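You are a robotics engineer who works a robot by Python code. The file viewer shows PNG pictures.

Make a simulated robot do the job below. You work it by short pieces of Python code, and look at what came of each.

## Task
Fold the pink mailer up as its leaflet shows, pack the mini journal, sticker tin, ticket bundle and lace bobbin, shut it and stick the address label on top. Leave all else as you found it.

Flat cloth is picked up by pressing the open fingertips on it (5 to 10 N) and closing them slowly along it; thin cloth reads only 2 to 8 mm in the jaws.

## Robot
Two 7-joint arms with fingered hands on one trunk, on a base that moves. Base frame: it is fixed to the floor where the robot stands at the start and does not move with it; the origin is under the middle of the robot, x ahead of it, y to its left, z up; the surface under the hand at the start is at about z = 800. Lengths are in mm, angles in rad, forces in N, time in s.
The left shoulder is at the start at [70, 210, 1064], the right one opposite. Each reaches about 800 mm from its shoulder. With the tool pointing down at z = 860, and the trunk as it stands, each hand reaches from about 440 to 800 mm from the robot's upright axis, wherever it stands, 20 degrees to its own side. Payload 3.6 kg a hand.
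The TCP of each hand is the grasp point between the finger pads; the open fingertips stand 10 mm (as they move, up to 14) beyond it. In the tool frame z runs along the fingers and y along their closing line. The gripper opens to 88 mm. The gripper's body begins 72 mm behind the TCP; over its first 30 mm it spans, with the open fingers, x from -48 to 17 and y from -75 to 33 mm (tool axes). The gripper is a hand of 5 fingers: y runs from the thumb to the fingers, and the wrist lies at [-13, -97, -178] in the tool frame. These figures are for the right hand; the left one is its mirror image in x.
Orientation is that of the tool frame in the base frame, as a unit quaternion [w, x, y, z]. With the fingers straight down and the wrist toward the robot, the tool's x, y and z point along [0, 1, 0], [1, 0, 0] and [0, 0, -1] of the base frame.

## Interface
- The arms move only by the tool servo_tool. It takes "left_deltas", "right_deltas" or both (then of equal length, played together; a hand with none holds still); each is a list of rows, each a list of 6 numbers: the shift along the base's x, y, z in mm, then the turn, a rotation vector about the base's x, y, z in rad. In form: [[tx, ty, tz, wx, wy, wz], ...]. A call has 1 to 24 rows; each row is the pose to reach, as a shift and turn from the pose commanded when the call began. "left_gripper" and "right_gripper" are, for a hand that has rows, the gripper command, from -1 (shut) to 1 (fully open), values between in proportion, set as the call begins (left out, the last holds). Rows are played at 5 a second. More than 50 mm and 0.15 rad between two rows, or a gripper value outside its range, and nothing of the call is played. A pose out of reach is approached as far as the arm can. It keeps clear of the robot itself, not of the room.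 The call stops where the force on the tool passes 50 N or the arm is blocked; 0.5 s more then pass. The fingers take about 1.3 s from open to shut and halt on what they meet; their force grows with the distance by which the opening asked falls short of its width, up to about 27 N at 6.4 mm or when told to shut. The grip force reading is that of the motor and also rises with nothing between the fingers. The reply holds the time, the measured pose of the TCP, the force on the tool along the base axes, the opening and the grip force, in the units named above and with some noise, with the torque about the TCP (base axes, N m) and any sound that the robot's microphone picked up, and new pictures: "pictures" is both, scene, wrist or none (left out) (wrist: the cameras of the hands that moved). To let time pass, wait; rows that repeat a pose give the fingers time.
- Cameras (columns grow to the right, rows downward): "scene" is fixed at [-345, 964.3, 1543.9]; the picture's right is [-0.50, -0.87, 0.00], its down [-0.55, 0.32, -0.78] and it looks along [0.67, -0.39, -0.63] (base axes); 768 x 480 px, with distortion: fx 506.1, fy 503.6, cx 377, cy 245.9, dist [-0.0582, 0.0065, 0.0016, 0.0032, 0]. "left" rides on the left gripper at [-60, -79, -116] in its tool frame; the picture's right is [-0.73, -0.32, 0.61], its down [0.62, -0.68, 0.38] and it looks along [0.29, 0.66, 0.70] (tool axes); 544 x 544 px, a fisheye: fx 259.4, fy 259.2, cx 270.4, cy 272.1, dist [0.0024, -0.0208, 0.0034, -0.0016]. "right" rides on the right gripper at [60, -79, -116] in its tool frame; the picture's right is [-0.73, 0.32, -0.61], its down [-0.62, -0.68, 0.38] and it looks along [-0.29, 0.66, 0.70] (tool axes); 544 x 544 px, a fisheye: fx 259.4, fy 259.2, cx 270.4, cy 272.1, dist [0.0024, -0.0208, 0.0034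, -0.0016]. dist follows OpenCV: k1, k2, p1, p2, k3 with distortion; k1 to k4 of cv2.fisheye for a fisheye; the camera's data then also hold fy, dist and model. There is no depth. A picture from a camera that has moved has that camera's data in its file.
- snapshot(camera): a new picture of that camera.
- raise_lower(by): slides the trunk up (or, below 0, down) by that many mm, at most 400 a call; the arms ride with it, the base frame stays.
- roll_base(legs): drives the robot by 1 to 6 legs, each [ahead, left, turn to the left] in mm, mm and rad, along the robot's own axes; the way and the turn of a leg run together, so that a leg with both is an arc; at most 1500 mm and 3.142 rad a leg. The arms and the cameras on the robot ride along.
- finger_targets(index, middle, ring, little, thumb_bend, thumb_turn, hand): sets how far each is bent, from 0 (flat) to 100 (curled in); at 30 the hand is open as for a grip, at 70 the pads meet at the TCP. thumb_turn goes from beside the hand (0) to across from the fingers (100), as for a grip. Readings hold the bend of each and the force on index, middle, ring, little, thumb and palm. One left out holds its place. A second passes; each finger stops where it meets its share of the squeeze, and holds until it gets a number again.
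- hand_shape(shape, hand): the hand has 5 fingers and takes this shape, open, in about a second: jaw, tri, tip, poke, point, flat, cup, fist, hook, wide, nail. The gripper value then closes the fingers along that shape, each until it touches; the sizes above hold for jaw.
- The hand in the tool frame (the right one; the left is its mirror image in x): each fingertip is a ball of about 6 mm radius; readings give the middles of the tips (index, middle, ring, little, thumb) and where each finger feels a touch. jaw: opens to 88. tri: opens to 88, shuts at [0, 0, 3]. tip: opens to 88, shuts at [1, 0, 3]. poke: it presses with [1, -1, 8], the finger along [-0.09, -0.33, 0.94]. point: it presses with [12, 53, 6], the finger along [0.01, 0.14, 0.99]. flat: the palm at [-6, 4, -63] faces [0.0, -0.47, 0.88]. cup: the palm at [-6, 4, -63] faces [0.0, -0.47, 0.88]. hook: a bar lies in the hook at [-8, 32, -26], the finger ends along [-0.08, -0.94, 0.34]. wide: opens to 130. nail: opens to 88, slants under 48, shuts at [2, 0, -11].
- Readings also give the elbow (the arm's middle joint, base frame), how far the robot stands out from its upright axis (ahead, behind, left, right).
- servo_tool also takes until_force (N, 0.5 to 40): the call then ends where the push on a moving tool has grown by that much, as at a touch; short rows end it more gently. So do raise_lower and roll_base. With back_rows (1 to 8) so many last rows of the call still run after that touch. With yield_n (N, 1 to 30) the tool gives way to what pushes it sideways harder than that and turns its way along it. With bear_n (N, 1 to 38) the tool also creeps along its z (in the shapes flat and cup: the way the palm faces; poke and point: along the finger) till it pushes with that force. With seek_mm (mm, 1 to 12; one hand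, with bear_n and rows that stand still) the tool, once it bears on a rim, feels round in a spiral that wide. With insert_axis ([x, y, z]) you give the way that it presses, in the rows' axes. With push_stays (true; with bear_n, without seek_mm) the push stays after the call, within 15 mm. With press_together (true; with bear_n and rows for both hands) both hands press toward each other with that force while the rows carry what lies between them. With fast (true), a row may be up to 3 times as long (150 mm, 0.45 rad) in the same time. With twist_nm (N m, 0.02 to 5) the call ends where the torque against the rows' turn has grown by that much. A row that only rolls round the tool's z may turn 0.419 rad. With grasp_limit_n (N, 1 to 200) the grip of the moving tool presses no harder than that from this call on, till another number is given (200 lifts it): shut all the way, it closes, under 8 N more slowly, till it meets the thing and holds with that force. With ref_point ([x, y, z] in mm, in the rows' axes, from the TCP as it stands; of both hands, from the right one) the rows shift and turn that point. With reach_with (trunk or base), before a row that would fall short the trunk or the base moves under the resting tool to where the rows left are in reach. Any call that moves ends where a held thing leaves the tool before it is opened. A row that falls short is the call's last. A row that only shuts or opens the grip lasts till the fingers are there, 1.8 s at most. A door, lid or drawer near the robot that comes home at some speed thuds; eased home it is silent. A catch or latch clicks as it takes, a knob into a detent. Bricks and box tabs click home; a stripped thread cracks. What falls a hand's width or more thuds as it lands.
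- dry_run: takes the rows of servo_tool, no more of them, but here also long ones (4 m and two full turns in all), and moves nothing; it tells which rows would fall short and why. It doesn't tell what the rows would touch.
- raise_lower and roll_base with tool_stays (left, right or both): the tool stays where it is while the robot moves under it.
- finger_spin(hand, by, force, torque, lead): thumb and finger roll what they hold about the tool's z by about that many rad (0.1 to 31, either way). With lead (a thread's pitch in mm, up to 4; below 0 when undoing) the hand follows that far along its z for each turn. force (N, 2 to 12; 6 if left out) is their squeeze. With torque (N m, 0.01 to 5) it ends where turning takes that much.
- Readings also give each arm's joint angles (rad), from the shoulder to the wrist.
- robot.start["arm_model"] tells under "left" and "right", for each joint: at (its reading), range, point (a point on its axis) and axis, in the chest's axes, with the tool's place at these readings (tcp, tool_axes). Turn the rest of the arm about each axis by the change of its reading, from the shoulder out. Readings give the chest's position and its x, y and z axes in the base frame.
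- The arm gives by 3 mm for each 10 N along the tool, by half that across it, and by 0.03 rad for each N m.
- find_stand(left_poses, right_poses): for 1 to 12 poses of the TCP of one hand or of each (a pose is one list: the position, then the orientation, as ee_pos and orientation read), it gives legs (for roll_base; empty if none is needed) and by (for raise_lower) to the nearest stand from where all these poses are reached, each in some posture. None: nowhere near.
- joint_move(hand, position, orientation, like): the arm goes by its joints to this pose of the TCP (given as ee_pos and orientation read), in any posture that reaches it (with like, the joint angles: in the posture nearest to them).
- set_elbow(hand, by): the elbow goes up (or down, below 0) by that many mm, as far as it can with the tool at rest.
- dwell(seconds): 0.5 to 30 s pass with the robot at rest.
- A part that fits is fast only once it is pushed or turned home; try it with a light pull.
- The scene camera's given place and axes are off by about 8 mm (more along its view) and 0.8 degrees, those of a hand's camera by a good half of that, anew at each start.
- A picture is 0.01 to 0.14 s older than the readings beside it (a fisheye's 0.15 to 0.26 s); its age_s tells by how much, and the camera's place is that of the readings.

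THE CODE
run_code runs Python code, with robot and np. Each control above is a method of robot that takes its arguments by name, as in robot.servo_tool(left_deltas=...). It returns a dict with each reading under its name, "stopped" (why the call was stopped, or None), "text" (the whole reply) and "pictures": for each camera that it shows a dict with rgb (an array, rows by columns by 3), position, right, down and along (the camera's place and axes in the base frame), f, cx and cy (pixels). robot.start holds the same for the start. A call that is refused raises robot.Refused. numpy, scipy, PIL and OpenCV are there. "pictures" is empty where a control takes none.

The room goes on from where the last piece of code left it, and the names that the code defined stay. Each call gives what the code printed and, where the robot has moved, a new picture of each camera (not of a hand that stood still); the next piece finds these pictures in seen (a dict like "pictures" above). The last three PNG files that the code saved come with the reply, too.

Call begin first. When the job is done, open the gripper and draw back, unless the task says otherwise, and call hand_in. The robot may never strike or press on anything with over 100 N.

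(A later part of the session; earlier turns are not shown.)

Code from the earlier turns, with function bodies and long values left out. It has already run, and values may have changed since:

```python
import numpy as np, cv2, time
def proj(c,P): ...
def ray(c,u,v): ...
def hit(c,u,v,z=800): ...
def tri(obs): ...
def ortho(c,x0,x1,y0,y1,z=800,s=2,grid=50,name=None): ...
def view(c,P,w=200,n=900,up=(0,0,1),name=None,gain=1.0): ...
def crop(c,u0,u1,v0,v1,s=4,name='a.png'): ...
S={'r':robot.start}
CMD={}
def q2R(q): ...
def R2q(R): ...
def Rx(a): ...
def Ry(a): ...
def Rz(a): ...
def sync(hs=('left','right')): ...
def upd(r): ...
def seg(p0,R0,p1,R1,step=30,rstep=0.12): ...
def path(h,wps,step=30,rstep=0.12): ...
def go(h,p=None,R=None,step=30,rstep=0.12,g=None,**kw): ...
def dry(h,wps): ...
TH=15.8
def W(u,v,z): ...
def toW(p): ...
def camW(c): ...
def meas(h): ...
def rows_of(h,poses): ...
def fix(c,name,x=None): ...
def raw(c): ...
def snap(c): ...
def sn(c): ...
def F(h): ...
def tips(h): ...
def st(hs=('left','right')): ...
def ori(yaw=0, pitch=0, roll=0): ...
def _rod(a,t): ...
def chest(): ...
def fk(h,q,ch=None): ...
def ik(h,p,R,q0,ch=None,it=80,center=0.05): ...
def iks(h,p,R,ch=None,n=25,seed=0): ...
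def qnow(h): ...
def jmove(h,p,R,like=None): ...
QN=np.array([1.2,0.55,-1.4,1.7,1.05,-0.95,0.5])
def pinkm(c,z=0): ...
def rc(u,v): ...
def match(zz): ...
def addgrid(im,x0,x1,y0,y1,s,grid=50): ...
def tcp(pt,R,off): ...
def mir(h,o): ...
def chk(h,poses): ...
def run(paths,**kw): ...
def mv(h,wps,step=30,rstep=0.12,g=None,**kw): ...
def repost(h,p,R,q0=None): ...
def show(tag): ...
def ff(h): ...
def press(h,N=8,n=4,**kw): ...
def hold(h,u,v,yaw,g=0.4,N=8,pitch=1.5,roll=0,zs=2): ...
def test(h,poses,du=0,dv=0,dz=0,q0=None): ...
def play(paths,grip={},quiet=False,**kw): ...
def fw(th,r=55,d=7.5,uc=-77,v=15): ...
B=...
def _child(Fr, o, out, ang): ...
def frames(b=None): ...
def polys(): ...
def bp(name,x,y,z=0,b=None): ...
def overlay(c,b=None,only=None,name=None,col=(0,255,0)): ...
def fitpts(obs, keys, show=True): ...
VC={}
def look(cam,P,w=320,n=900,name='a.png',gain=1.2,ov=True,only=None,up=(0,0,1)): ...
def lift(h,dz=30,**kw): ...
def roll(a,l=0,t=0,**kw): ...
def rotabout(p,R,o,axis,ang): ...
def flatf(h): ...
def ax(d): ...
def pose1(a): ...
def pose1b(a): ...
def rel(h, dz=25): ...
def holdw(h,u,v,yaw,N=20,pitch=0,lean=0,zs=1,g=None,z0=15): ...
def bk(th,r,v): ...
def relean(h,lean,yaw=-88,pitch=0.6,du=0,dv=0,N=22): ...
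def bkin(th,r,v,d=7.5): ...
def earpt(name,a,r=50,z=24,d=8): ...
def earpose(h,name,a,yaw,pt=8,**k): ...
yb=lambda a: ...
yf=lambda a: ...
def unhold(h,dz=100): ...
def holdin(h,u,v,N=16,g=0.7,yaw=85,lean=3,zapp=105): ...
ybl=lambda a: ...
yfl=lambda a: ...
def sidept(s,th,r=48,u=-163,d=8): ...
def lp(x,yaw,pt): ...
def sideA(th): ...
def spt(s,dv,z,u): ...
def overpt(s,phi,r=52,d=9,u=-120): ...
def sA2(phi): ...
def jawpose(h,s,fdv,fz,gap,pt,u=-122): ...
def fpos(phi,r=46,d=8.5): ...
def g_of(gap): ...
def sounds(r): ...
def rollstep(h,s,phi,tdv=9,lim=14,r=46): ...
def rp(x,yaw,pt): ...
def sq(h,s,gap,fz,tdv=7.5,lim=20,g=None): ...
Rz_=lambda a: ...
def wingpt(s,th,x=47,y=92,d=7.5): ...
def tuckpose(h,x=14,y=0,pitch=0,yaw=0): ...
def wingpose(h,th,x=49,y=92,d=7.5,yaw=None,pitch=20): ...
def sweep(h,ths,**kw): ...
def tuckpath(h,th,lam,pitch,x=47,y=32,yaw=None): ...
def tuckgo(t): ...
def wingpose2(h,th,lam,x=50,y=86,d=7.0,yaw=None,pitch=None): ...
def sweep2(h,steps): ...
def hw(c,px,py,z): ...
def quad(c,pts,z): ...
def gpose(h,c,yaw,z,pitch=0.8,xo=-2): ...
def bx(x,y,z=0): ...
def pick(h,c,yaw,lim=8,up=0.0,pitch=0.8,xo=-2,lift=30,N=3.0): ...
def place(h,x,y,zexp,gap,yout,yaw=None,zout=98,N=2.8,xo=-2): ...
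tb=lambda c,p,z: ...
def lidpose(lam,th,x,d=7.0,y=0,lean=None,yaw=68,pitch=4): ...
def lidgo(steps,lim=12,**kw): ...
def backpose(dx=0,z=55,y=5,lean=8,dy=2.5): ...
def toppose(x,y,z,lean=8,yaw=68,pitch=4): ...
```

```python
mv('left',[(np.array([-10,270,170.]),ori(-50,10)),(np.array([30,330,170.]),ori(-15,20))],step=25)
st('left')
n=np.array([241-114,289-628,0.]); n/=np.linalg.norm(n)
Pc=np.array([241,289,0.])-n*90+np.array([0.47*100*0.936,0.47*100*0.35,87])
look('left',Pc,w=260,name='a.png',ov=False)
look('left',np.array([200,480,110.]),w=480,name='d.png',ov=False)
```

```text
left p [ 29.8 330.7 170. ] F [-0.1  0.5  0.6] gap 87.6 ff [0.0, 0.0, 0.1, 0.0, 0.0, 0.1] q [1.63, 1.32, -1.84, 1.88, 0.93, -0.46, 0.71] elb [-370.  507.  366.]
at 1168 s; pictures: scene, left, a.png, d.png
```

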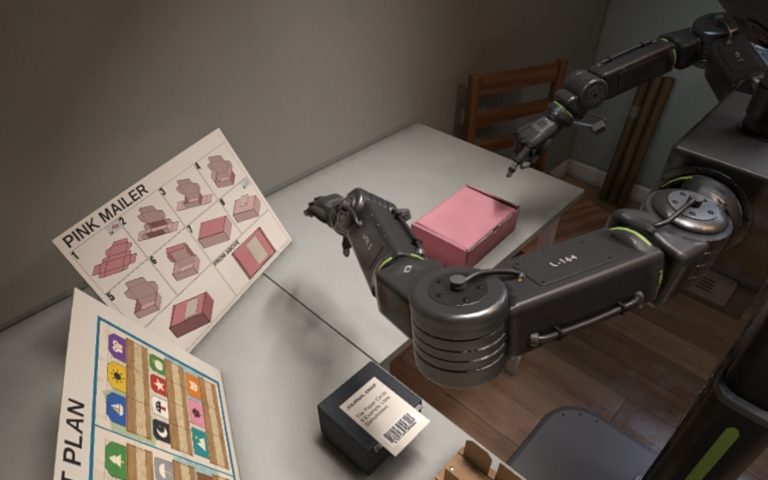

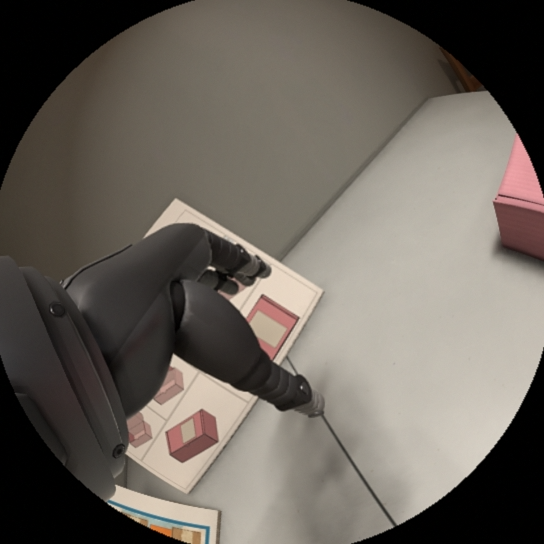

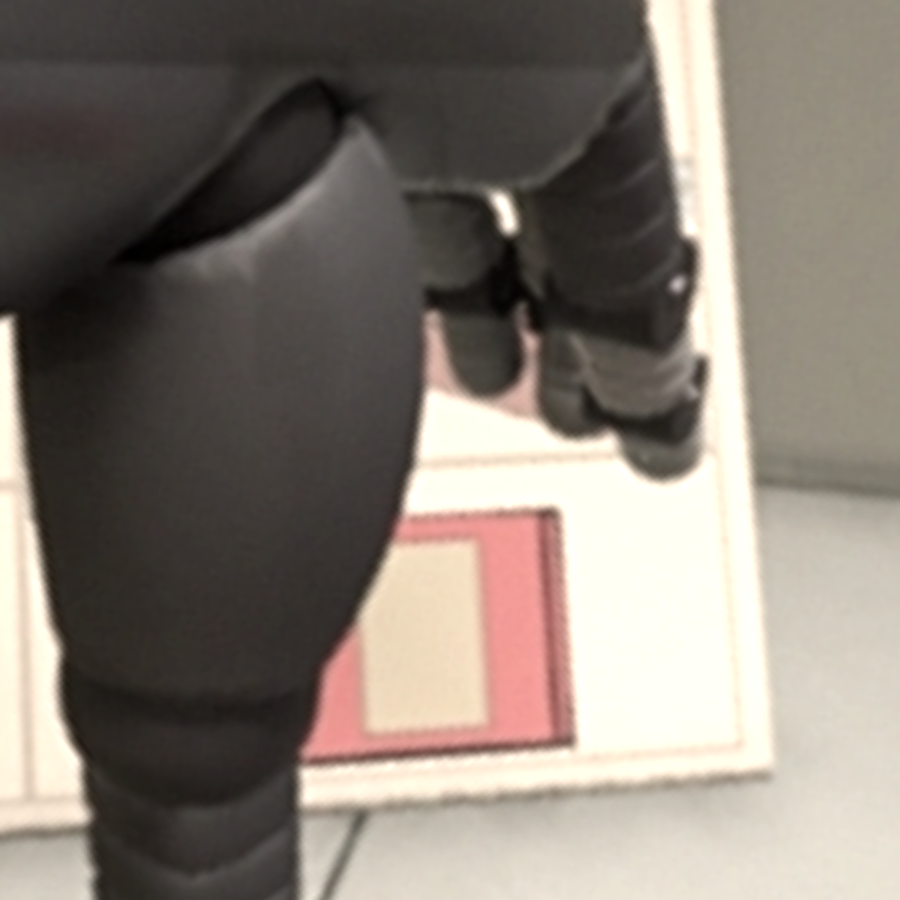

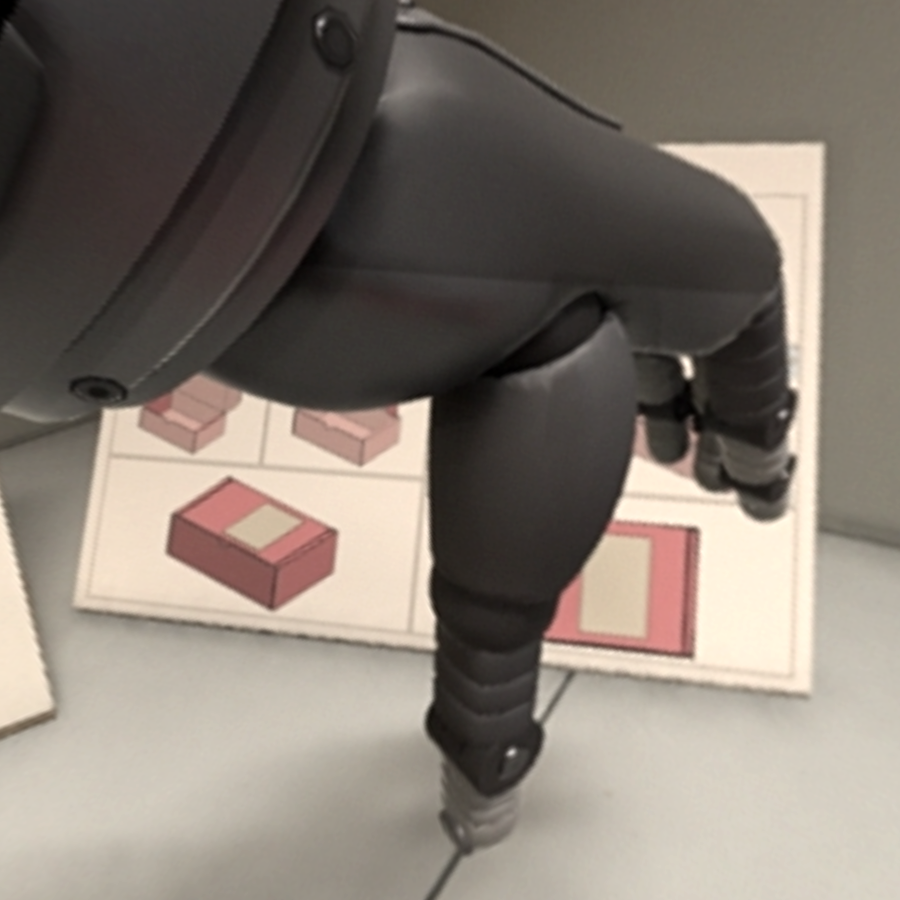

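```python
P=[(np.array([70,450,170.]),ori(20,15))]
test('left',P,q0=S['r']['left_joint angles'])
mv('left',P,step=25,until_force=8)
st('left')
c=snap('left')
# rectified leaflet
ex=np.array([241-114,289-628,0.]); Lw=np.linalg.norm(ex); ex/=Lw
nb=np.array([-ex[1],ex[0],0]); ey=nb*0.5+np.array([0,0,0.866])
print(nb,Lw)
look('left',np.array([114,628,0.])+ex*270+ey*100,w=240,name='a.png',ov=False,gain=1.0)
```

```text
left 0 0 0 
   [1.35 1.23 -1.45 1.61 0.75 -0.88 1.04] e0 m0.54 elb[-346, 494, 344]
left p [ 71.3 450.7 168.9] F [ 0.2  0.6 -0.5] gap 87.6 ff [0.0, 0.1, 0.0, 0.0, 0.0, 0.1] q [1.62, 1.23, -1.79, 1.62, 0.77, -0.82, 1.13] elb [-343.  496.  369.]
[0.9 0.4 0. ] 362.008287197959
at 1174 s; pictures: scene, left, a.png
```

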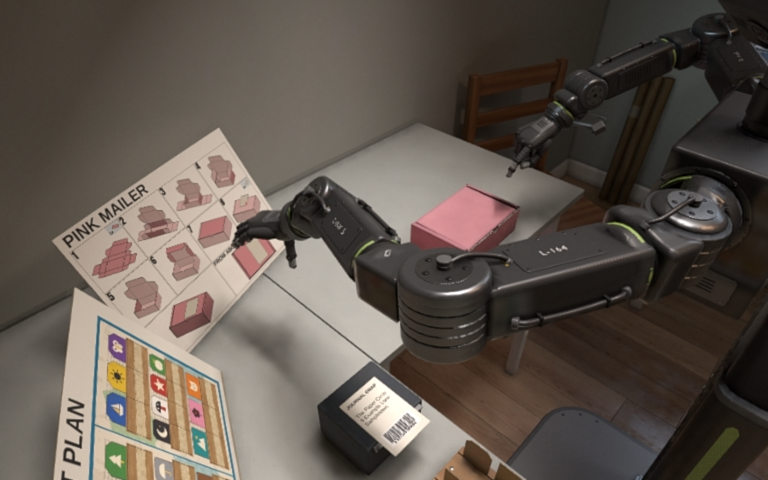

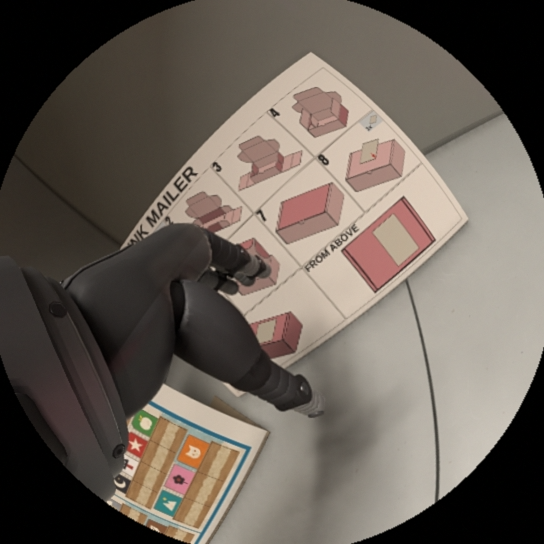

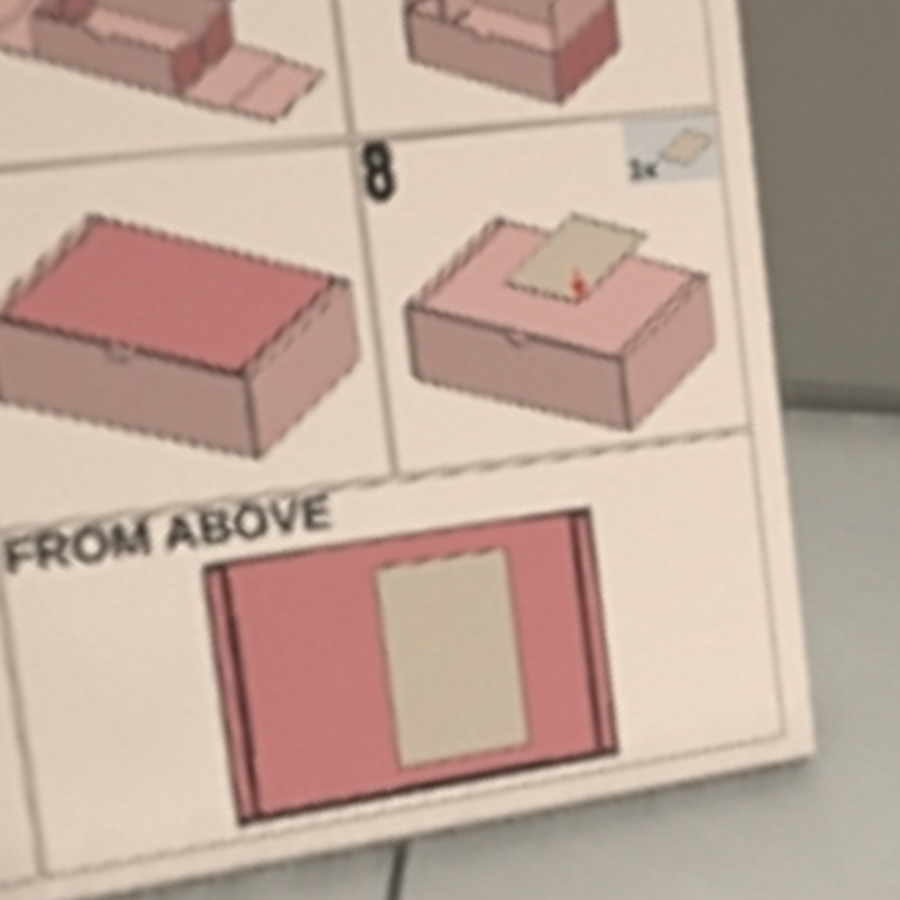

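```python
import cv2
Hh=cv2.getPerspectiveTransform(np.float32([(205,567),(590,509),(618,752),(240,824)]),np.float32([(73.5,110),(73.5,-110),(-73.5,-110),(-73.5,110)]))
Lq=cv2.perspectiveTransform(np.float32([[(376,569),(501,549),(528,744),(402,769)]]),Hh)[0]; print(Lq,Lq.mean(0))
q0=S['r']['left_joint angles']
P=[(np.array([-10,430,190.]),ori(-10,10)),(np.array([-90,470,190.]),ori(-45,5)),(np.array([-130,500,170.]),ori(-80,0))]
test('left',P,q0=q0)
```

```text
[[ 57.7  17.5]
 [ 58.1 -54.9]
 [-58.6 -57. ]
 [-59.5  17.2]] [ -0.6 -19.3]
left 0 0 0 
   [1.37 1.49 -1.41 1.77 1.42 -0.71 0.17] e0 m0.70 elb[-420, 518, 362]
   [1.21 1.59 -1.25 1.57 2.17 -1.06 -0.98] e0 m0.35 elb[-451, 522, 370]
   [1.63 1.48 -1.70 1.29 2.24 -1.41 -1.62] e54 m0.00 elb[-415, 517, 368]
at 1174 s; pictures: none, as the robot has not moved
```

```python
LT=np.array([-0.6,-19.3])
P=[(np.array([-10,430,190.]),ori(-10,10)),(np.array([-90,480,180.]),ori(-35,0)),(np.array([-170,540,170.]),ori(-30,-5))]
test('left',P,q0=S['r']['left_joint angles'])
r=mv('left',P[:2],step=25,until_force=8)
st('left')
look('left',np.array([-270,510,60.]),w=320,name='a.png',ov=False,gain=1.2,up=(1,0,0))
```

```text
left 0 0 0 
   [1.37 1.49 -1.41 1.77 1.42 -0.71 0.17] e0 m0.70 elb[-420, 518, 362]
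   [1.20 1.61 -1.24 1.62 1.99 -1.01 -0.72] e0 m0.41 elb[-454, 522, 371]
   [1.02 1.83 -1.21 1.66 2.11 -0.98 -0.84] e0 m0.44 elb[-513, 518, 405]
left p [-88.4 480.6 178.9] F [-0.3 -0.1  0. ] gap 87.6 ff [0.1, 0.0, 0.0, 0.0, 0.0, 0.1] q [1.68, 1.6, -1.7, 1.63, 1.96, -1.02, -0.7] elb [-456.  525.  364.]
at 1182 s; pictures: scene, left, a.png
```

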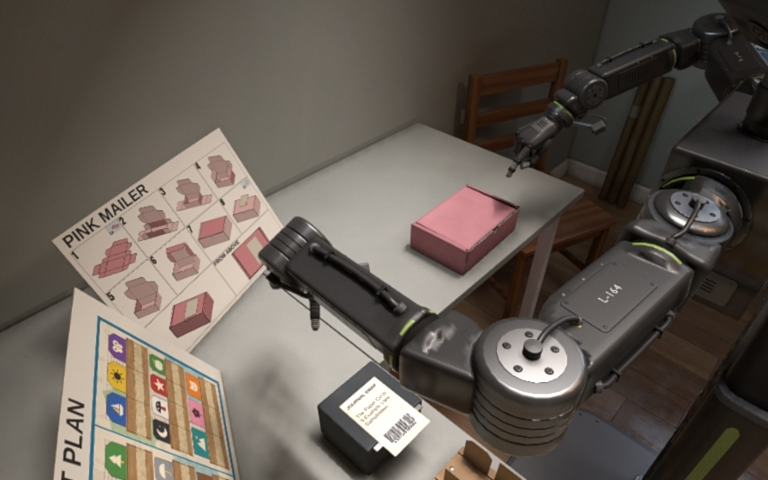

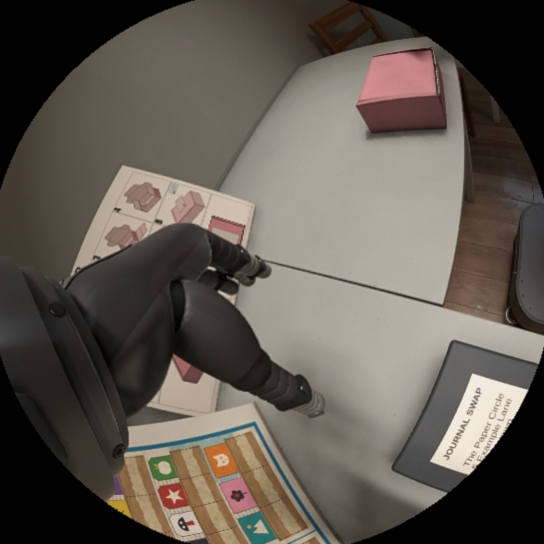

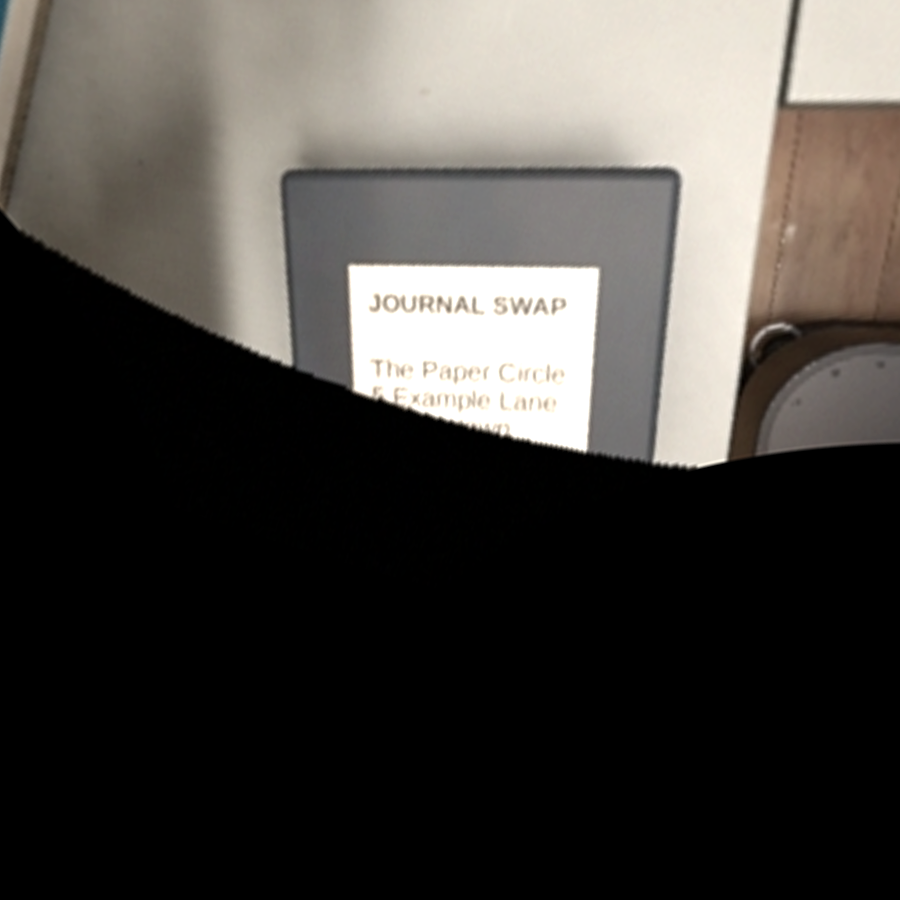

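```python
VC['A1']=VC['a']
P=[(np.array([-170,500,180.]),ori(-30,-3)),(np.array([-250,520,175.]),ori(-25,-8))]
test('left',P,q0=S['r']['left_joint angles'])
r=mv('left',P,step=25,until_force=8)
st('left')
look('left',np.array([-290,490,60.]),w=320,name='a.png',ov=False,gain=1.0,up=(1,0,0))
```

```text
left 0 0 0 
   [1.21 1.86 -1.32 1.82 2.01 -0.96 -0.69] e0 m0.46 elb[-528, 517, 396]
   [1.12 2.10 -1.35 1.95 2.05 -0.92 -0.72] e0 m0.47 elb[-587, 495, 430]
left p [-247.9  519.6  175.9] F [ 1.   0.9 -0.6] gap 87.6 ff [0.1, 0.1, 0.1, 0.0, 0.0, 0.0] q [1.6, 2.07, -1.58, 1.96, 1.84, -1.17, -0.6] elb [-595.  500.  357.]
at 1189 s; pictures: scene, left, a.png
```

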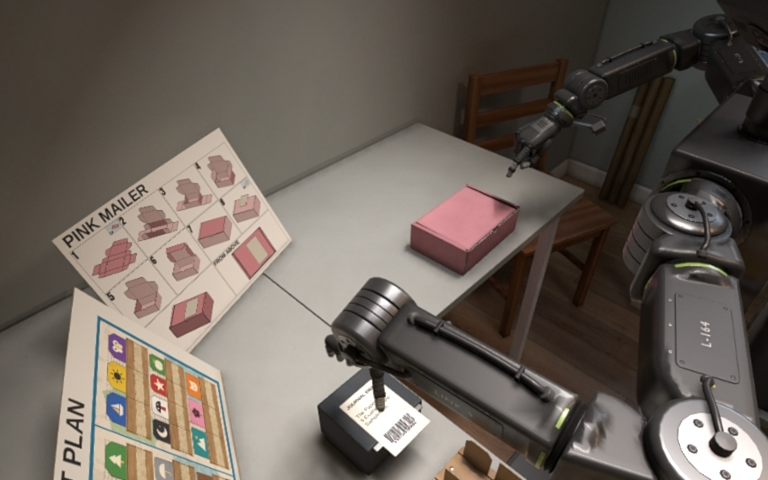

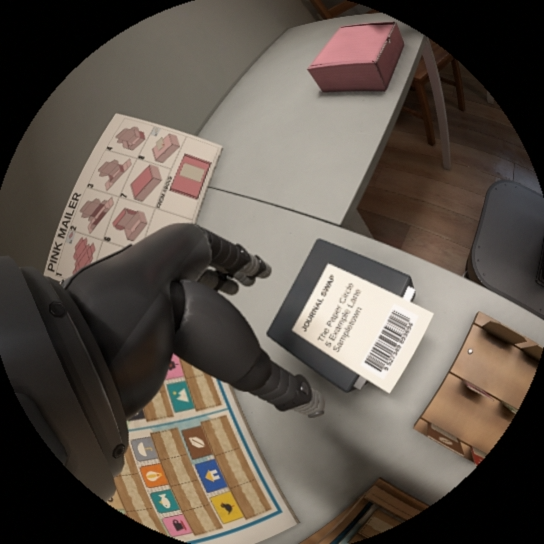

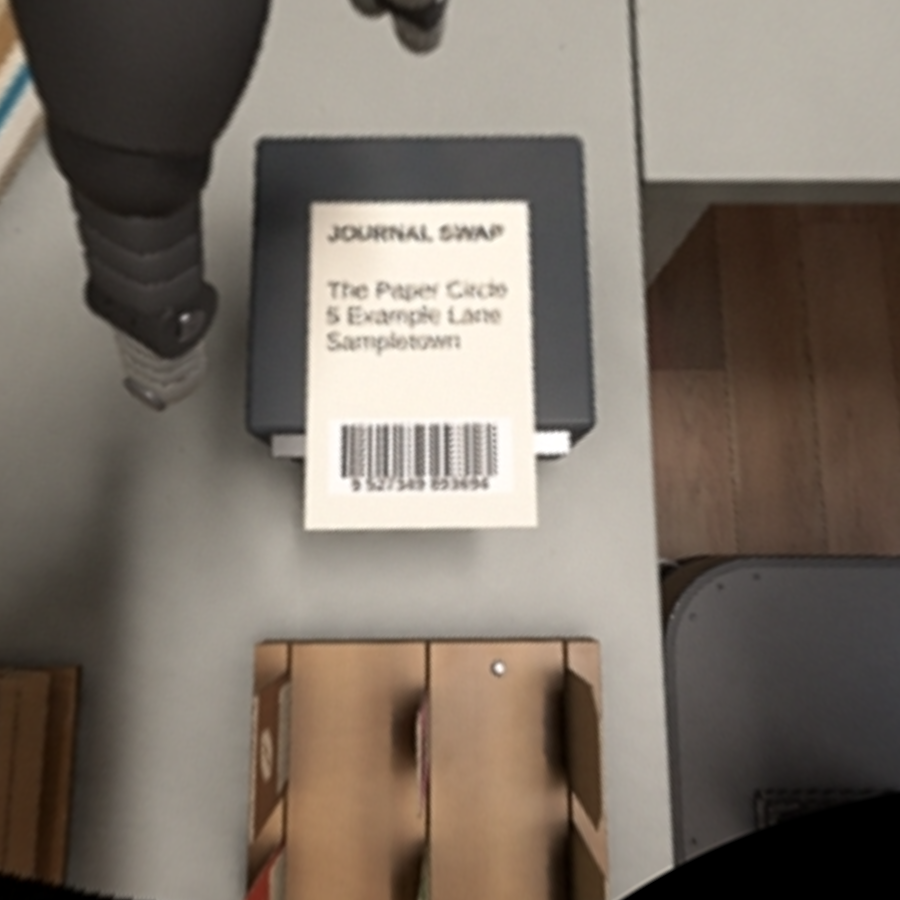

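```python
VC['A2']=VC['a']
print(tri([(VC['A1'],349,265),(VC['A2'],311,202)]))
print(tri([(VC['A1'],599,267),(VC['A2'],528,202)]))
print(tri([(VC['b'],302,413),(VC['A2'],311,202)]),tri([(VC['b'],492,265),(VC['A2'],528,202)]),tri([(VC['b'],774,502),(VC['A2'],537,526)]),tri([(VC['b'],586,671),(VC['A2'],304,528)]))
for z in [70,75,80]:
    quad(VC['A2'],[(311,202),(528,202),(537,526),(304,528)],z)
print('disp',[hw(VC['A2'],*p,75).round() for p in [(258,138),(582,137),(596,428),(247,430),(570,453),(273,456)]])
print('rack',[hw(VC['A2'],*p,z).round() for p,z in [((256,641),20),((599,638),10),((256,641),0),((599,638),0),((596,690),60),((427,688),60)]])
print('edge',hw(VC['A2'],655,450,0),hw(VC['A2'],665,700,0))
look('scene',np.array([-400,490,30.]),w=300,name='b.png',ov=False)
look('right',np.array([-330,490,30.]),w=420,name='c.png',ov=False)
```

```text
(array([-205. ,  538.8,   76.4]), [0.2113563185506453, 0.21135631855047132])
(array([-204.6,  462.9,   76.6]), [0.1985298819531175, 0.19852988195308113])
(array([-204.5,  538.8,   75.6]), [0.19285634574549265, 0.19285634574557045]) (array([-203. ,  462.3,   73.5]), [0.05950877081796837, 0.05950877081796544]) (array([-317. ,  461.7,   73.9]), [0.6908222915713068, 0.6908222915713399]) (array([-318.1,  538.1,   74.3]), [0.1580809064915951, 0.15808090649149506])
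z 70 centre [-259.6  500.3   70. ] len [78.1, 116.3, 78.1, 116.5] dir [-89.6, -179.5, 90.5, 0.5]
z 75 centre [-261.   500.2   75. ] len [76.4, 113.8, 76.5, 114.0] dir [-89.6, -179.5, 90.5, 0.5]
z 80 centre [-262.4  500.    80. ] len [74.8, 111.4, 74.8, 111.5] dir [-89.6, -179.5, 90.5, 0.5]
disp [array([-180.,  558.,   75.]), array([-179.,  443.,   75.]), array([-285.,  441.,   75.]), array([-286.,  558.,   75.]), array([-293.,  450.,   75.]), array([-295.,  549.,   75.])]
rack [array([-361.,  566.,   20.]), array([-361.,  427.,   10.]), array([-364.,  571.,    0.]), array([-363.,  425.,    0.]), array([-372.,  440.,   60.]), array([-372.,  498.,   60.])]
edge [-281.2  397.6    0. ] [-388.  398.    0.]
at 1189 s; pictures: b.png, c.png
```

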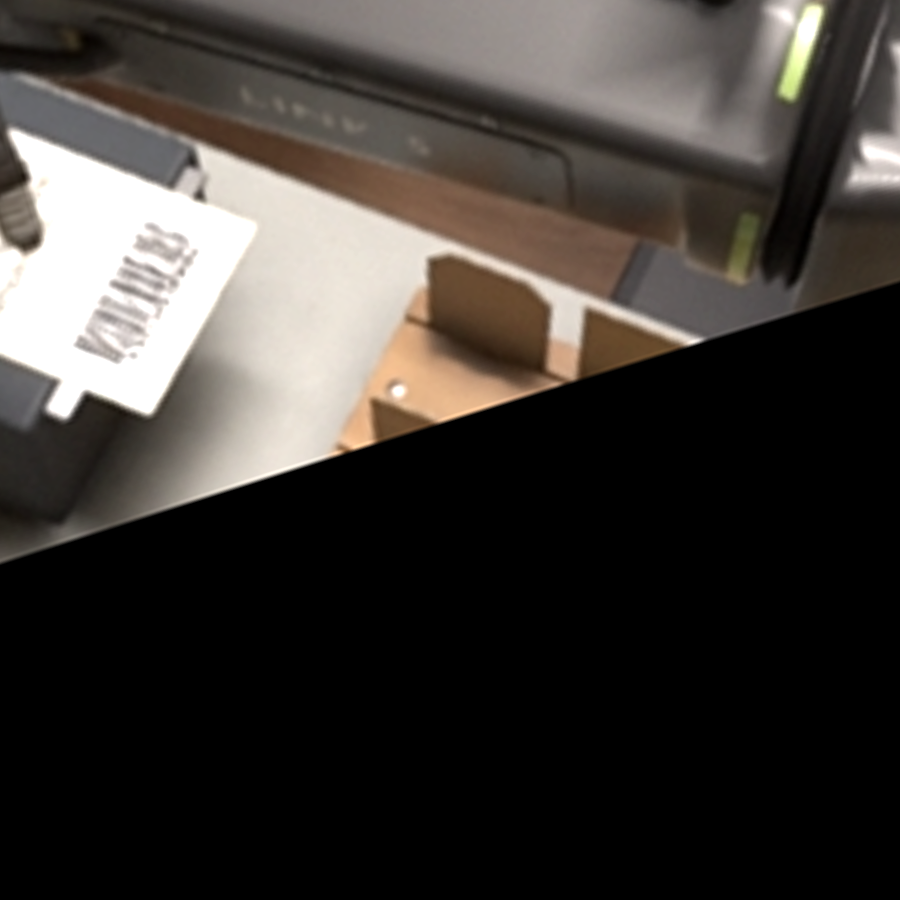

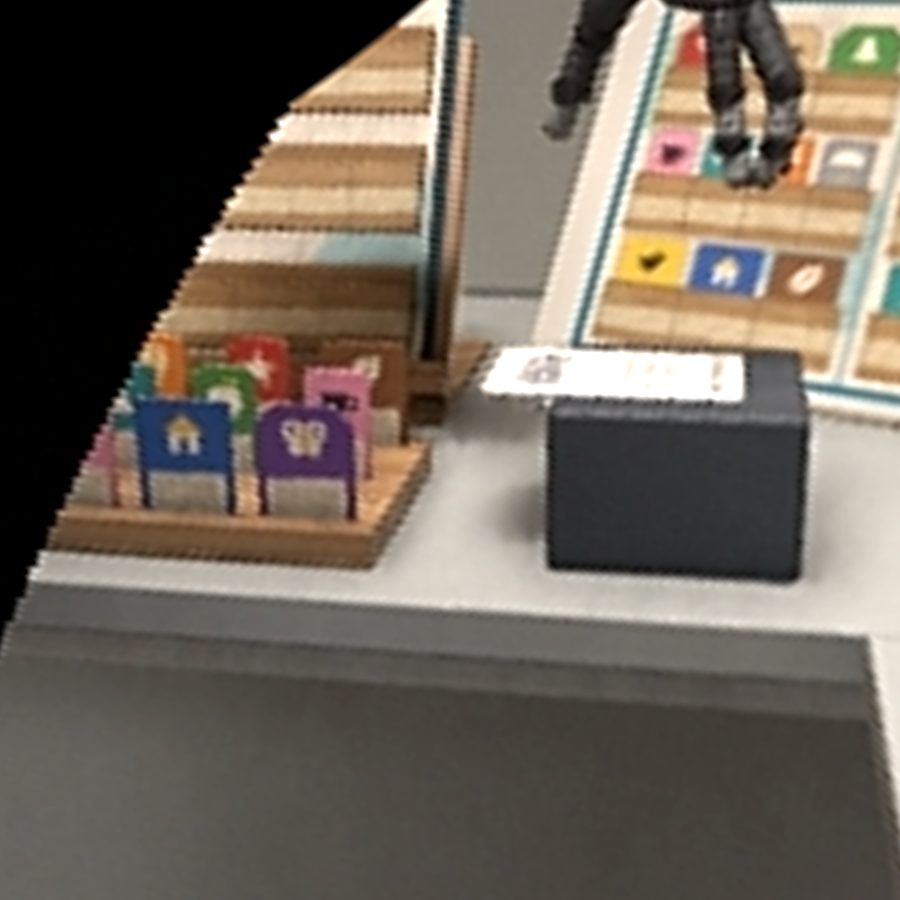

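```python
def basepose():
    r=S['r']; b=r['robot x, y, heading']; return toW([b[0],b[1],800])[:2], np.degrees(b[2])-TH
def test2(h,poses,bu,bv,hd,dz=0,q0=None):
    (b0,h0)=basepose(); ch=chest(); Rr=Rz(hd-h0)
    c=Rr@(ch[0]-np.array([b0[0],b0[1],0]))+np.array([bu,bv,dz]); ch=(c,Rr@ch[1])
    q=QN.copy() if q0 is None else np.array(q0); out=[]
    for p,R in poses:
        q,e,mg,pts=ik(h,p,R,q,ch); out.append(f"[{' '.join('%.2f'%a for a in q)}] e{e:.0f} m{mg:.2f} elb{pts[3].round().astype(int).tolist()}")
    print(h,bu,bv,hd,dz,'\n   '+'\n   '.join(out))
print(basepose(),Rz(90).round(2))
PK=[(np.array([-200,350,170.]),ori(90,0.8)),(np.array([-310,500,150.]),ori(90.5,0.8)),(np.array([-310,500,76.]),ori(90.5,0.8)),(np.array([-330,500,110.]),ori(90.5,0.8))]
for bu,bv,hd in [(-545,67,35),(-545,40,45),(-500,60,35)]:
    test2('right',PK,bu,bv,hd,q0=S['r']['right_joint angles'])
    test2('left',[(np.array([-470,540,230.]),ori(0,0)),(np.array([-470,520,200.]),ori(0,-10))],bu,bv,hd,q0=S['r']['left_joint angles'])
test2('right',[(np.array([-89,-22,90.]),ori(93,0.8))],-545,7,0,q0=S['r']['right_joint angles'])
test2('right',[(np.array([-89,-22,90.]),ori(93,0.8))],-545,67,0,q0=S['r']['right_joint angles'])
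test2('right',[(np.array([-89,-22,90.]),ori(93,0.8))],-545,67,10,q0=S['r']['right_joint angles'])
test2('right',[(np.array([-89,-22,90.]),ori(93,0.8))],-545,67,35,q0=S['r']['right_joint angles'])
```

```text
(array([-545.4,    7.5]), np.float64(0.07093092512380395)) [[ 0. -1.  0.]
 [ 1.  0.  0.]
 [ 0.  0.  1.]]
right -545 67 35 0 
   [1.67 0.52 -1.73 2.03 1.18 -0.89 0.71] e0 m0.48 elb[-64, -12, 386]
   [1.59 -0.08 -1.70 1.52 1.13 -0.93 0.81] e0 m0.32 elb[-148, 151, 365]
   [1.34 -0.09 -1.68 1.45 0.91 -0.93 0.76] e0 m0.32 elb[-156, 147, 292]
   [1.46 -0.12 -1.71 1.50 0.99 -0.95 0.85] e0 m0.28 elb[-158, 158, 327]
left -545 67 35 0 
   [1.19 1.99 -1.12 2.36 1.91 -0.91 -0.26] e0 m0.15 elb[-846, 466, 413]
   [0.78 1.96 -0.82 2.42 1.79 -0.89 -0.08] e0 m0.09 elb[-818, 486, 448]
right -545 40 45 0 
   [1.67 0.68 -1.75 2.09 1.13 -0.93 0.80] e0 m0.42 elb[-44, -2, 385]
   [1.61 0.07 -1.74 1.56 1.11 -0.94 0.90] e0 m0.47 elb[-133, 162, 372]
   [1.38 0.06 -1.70 1.50 0.90 -0.93 0.87] e0 m0.46 elb[-139, 159, 302]
   [1.50 0.03 -1.74 1.55 0.97 -0.95 0.95] e0 m0.43 elb[-143, 170, 337]
left -545 40 45 0 
   [1.39 1.60 -1.24 2.18 1.79 -1.06 -0.22] e0 m0.33 elb[-845, 469, 370]
   [1.43 1.50 -1.33 2.23 1.66 -1.19 -0.06] e0 m0.23 elb[-822, 487, 365]
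right -500 60 35 0 
   [1.72 0.42 -1.78 2.09 1.10 -0.91 0.92] e0 m0.43 elb[-28, 11, 401]
   [1.60 -0.19 -1.71 1.50 1.09 -0.96 0.91] e0 m0.21 elb[-127, 165, 367]
   [1.33 -0.19 -1.70 1.44 0.87 -0.98 0.86] e0 m0.22 elb[-134, 160, 291]
   [1.46 -0.23 -1.72 1.48 0.95 -0.99 0.94] e0 m0.17 elb[-139, 172, 327]
left -500 60 35 0 
   [1.28 2.14 -1.23 2.35 2.03 -0.94 -0.47] e0 m0.16 elb[-827, 419, 415]
   [1.00 2.10 -1.07 2.43 1.89 -0.90 -0.29] e0 m0.09 elb[-806, 439, 448]
right -545 7 0 0 
   [1.35 0.65 -1.59 1.77 1.75 -0.90 -0.65] e0 m0.52 elb[-221, -369, 306]
right -545 67 0 0 
   [1.34 0.81 -1.58 1.81 1.83 -0.93 -0.80] e0 m0.48 elb[-250, -348, 310]
right -545 67 10 0 
   [1.28 1.09 -1.54 1.96 1.80 -0.89 -0.75] e0 m0.53 elb[-237, -357, 316]
right -545 67 35 0 
   [1.18 1.81 -1.61 2.23 1.92 -0.68 -0.90] e0 m0.28 elb[-227, -341, 379]
at 1189 s; pictures: none, as the robot has not moved
```

```python
mv('left',[(np.array([-200,450,230.]),ori(-35,-3)),(np.array([-138,308,230.]),ori(-45,0))],step=30)
mv('right',[(np.array([-95,-60,180.]),ori(55,0.8))],step=25)
for i in range(2): upd(robot.hand_shape(shape='tri',hand='right'))
sync()
print(np.array(S['r']['right_fingertips']),S['r']['right_finger_gap'],S['r']['right_bend'])
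p,R=CMD['right']
for gap in [76,70]:
    play({'right':[(p,R)]*3},grip={'right':g_of(gap)})
    print(gap,g_of(gap),S['r']['right_finger_gap'],'\n',np.array(S['r']['right_fingertips']))
look('left',meas('right')[0]+[0,0,20],w=220,name='a.png',ov=False,gain=1.6)
look('scene',meas('right')[0]+[0,0,20],w=250,name='b.png',ov=False,gain=1.6)
```

```text
[[  7.7  48.6   3.2]
 [ -7.3  49.8   3.7]
 [-20.4  -5.3 -46.7]
 [-30.   -6.2 -52.4]
 [ -0.2 -49.4   1.2]] 82.2 [31.0, 30.0, 95.0, 96.0, 34.0, 97.0]
76 0.75 79.3 
 [[  6.7  43.2   3.5]
 [ -6.9  44.2   4.5]
 [-21.5  -5.4 -47.2]
 [-31.4  -7.  -51.6]
 [  0.6 -43.5   2.8]]
70 0.6136363636363635 70.8 
 [[  7.2  40.7   3.4]
 [ -6.7  41.7   2.8]
 [-21.5  -5.4 -47.2]
 [-31.4  -7.  -51.6]
 [ -0.1 -41.7   2.5]]
at 1198 s; pictures: scene, right, left, a.png, b.png
```

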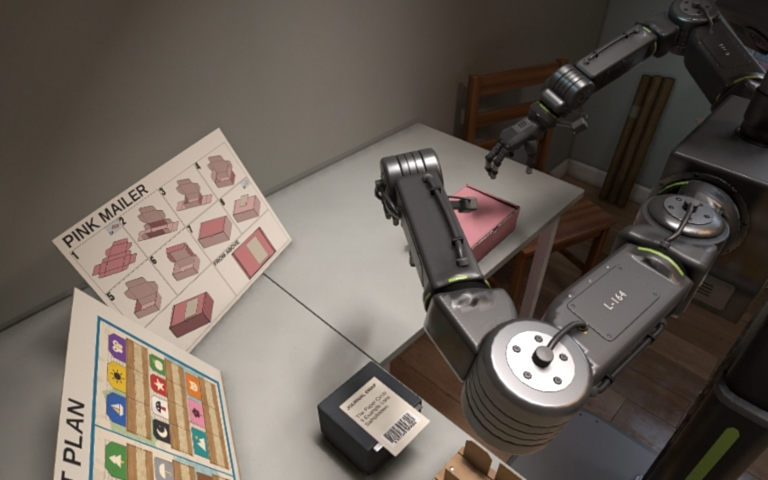

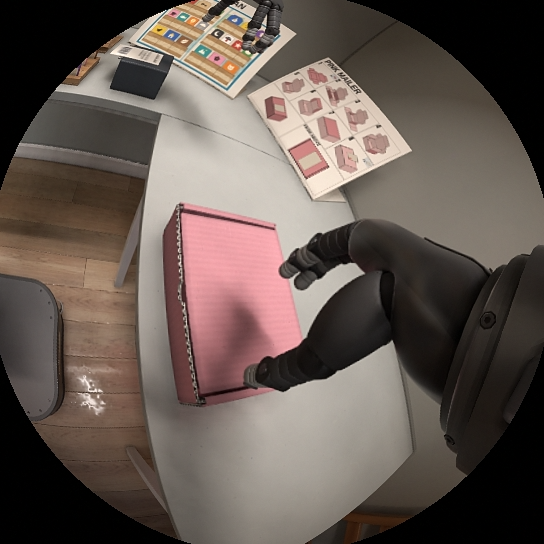

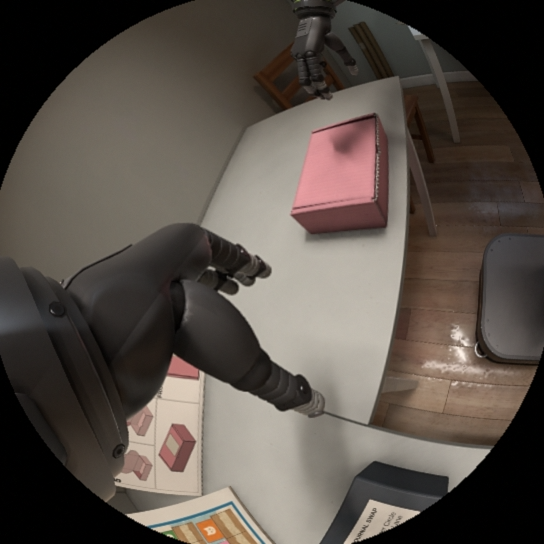

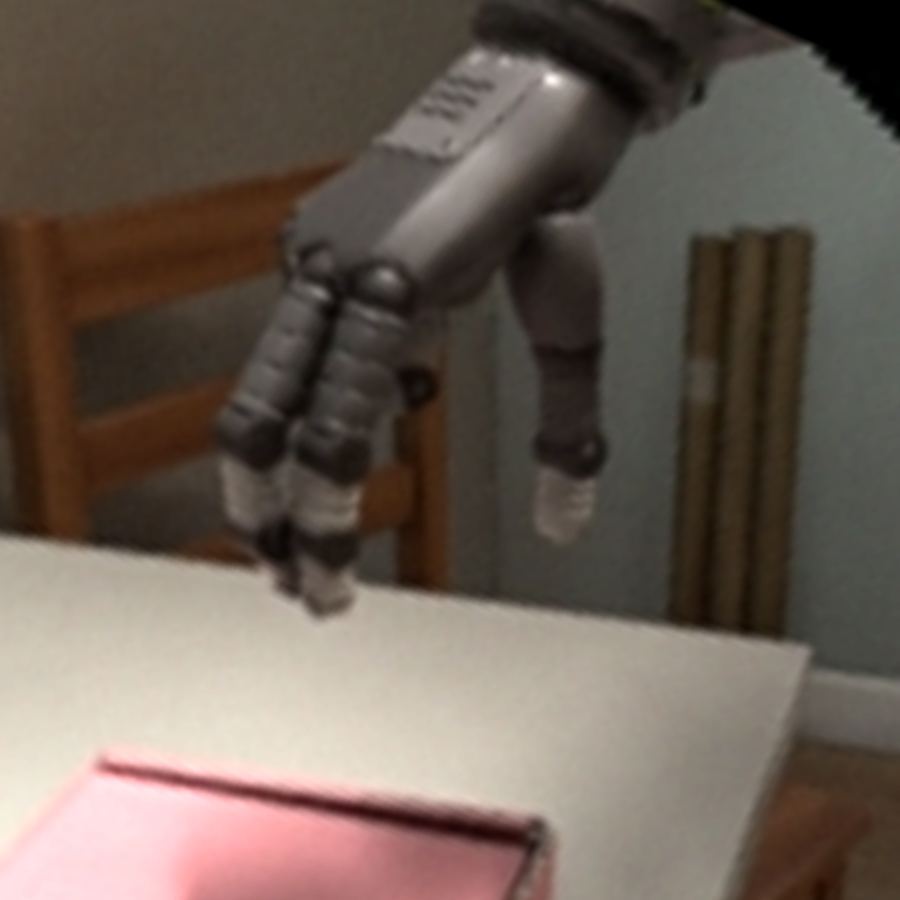

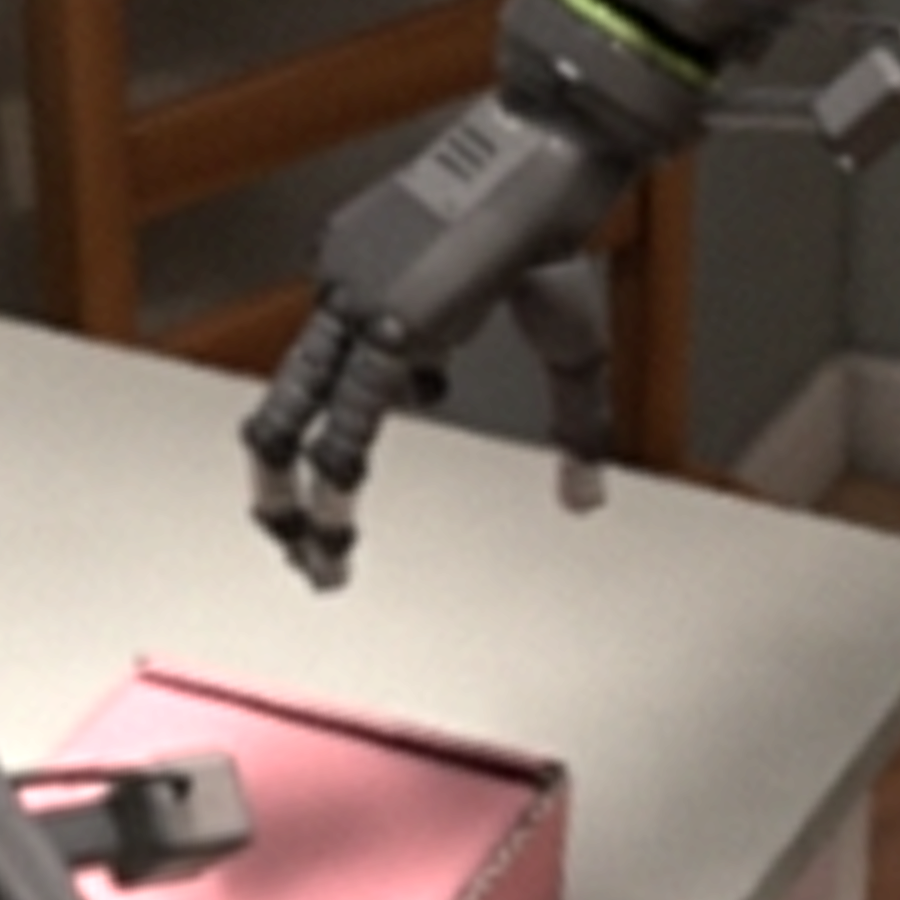

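```python
p,R=CMD['right']; play({'right':[(p,R)]*2},grip={'right':1.0})
roll(0,33,0); roll(0,0,np.radians(45))
st()
```

```text
base [-545.8   37.7] -0.2 None
base [-544.6   42.1] 45.3 None
left p [-477.   543.7  229.5] F [ 0.1 -0.1 -1.4] gap 87.6 ff [0.0, 0.0, 0.0, 0.0, 0.1, 0.0] q [1.59, 1.6, -1.42, 2.19, 1.8, -1.08, -0.21] elb [-852.  465.  363.]
right p [-183.3  313.5  182.8] F [-0.3  0.2  0.3] gap 85.2 ff [0.1, 0.0, 0.0, 0.0, 0.1, 0.1] q [2.04, 0.78, -2.12, 2.16, 1.42, -0.61, 0.5] elb [-53. -43. 452.]
at 1202 s; pictures: scene, right, left
```

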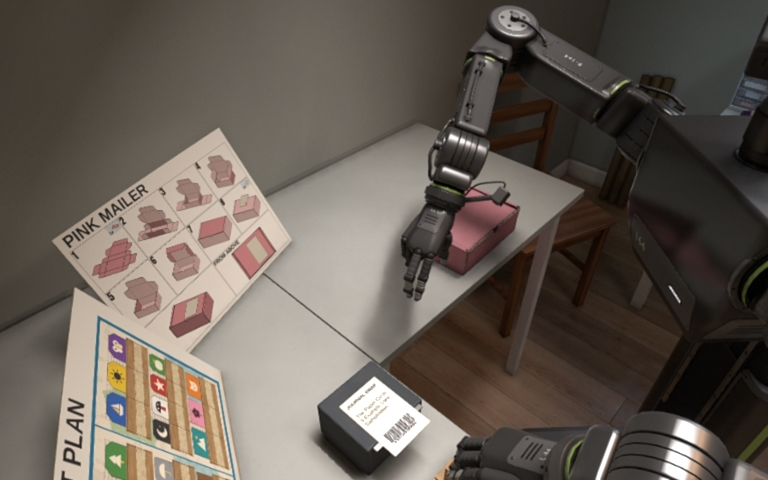

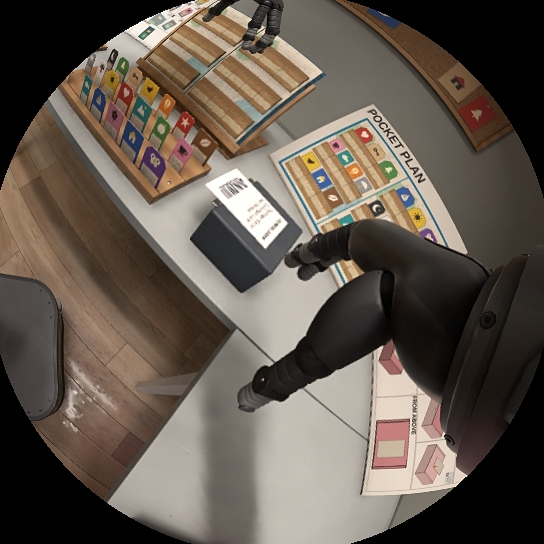

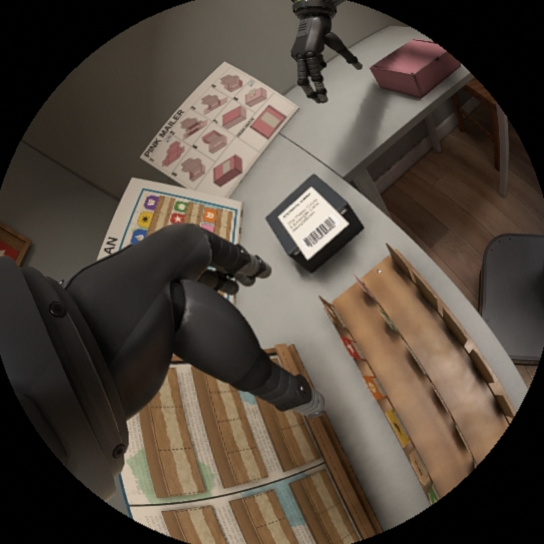

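```python
RL=ori(90.5,0.8)
mv('right',[(np.array([-300,480,150.]),RL),(np.array([-310,500,120.]),RL)],step=25)
st('right'); print(tips('right'))
look('right',np.array([-290,500,80.]),w=200,name='c.png',ov=False,gain=1.0)
look('left',np.array([-300,500,90.]),w=200,name='a.png',ov=False,gain=1.1)
look('scene',np.array([-300,500,90.]),w=220,name='b.png',ov=False,gain=1.1)
```

```text
right p [-310.6  499.1  118.7] F [-0.2 -0.6 -0.1] gap 85.2 ff [0.0, 0.0, 0.0, 0.0, 0.0, 0.0] q [1.76, 0.03, -1.98, 1.58, 1.14, -0.73, 1.07] elb [-146.  170.  405.]
[[-317.6  548.1  117.1]
 [-304.7  550.   116.9]
 [-289.2  493.3  165.9]
 [-279.3  491.7  170.3]
 [-310.6  447.1  117.5]]
at 1205 s; pictures: scene, right, c.png, a.png, b.png
```

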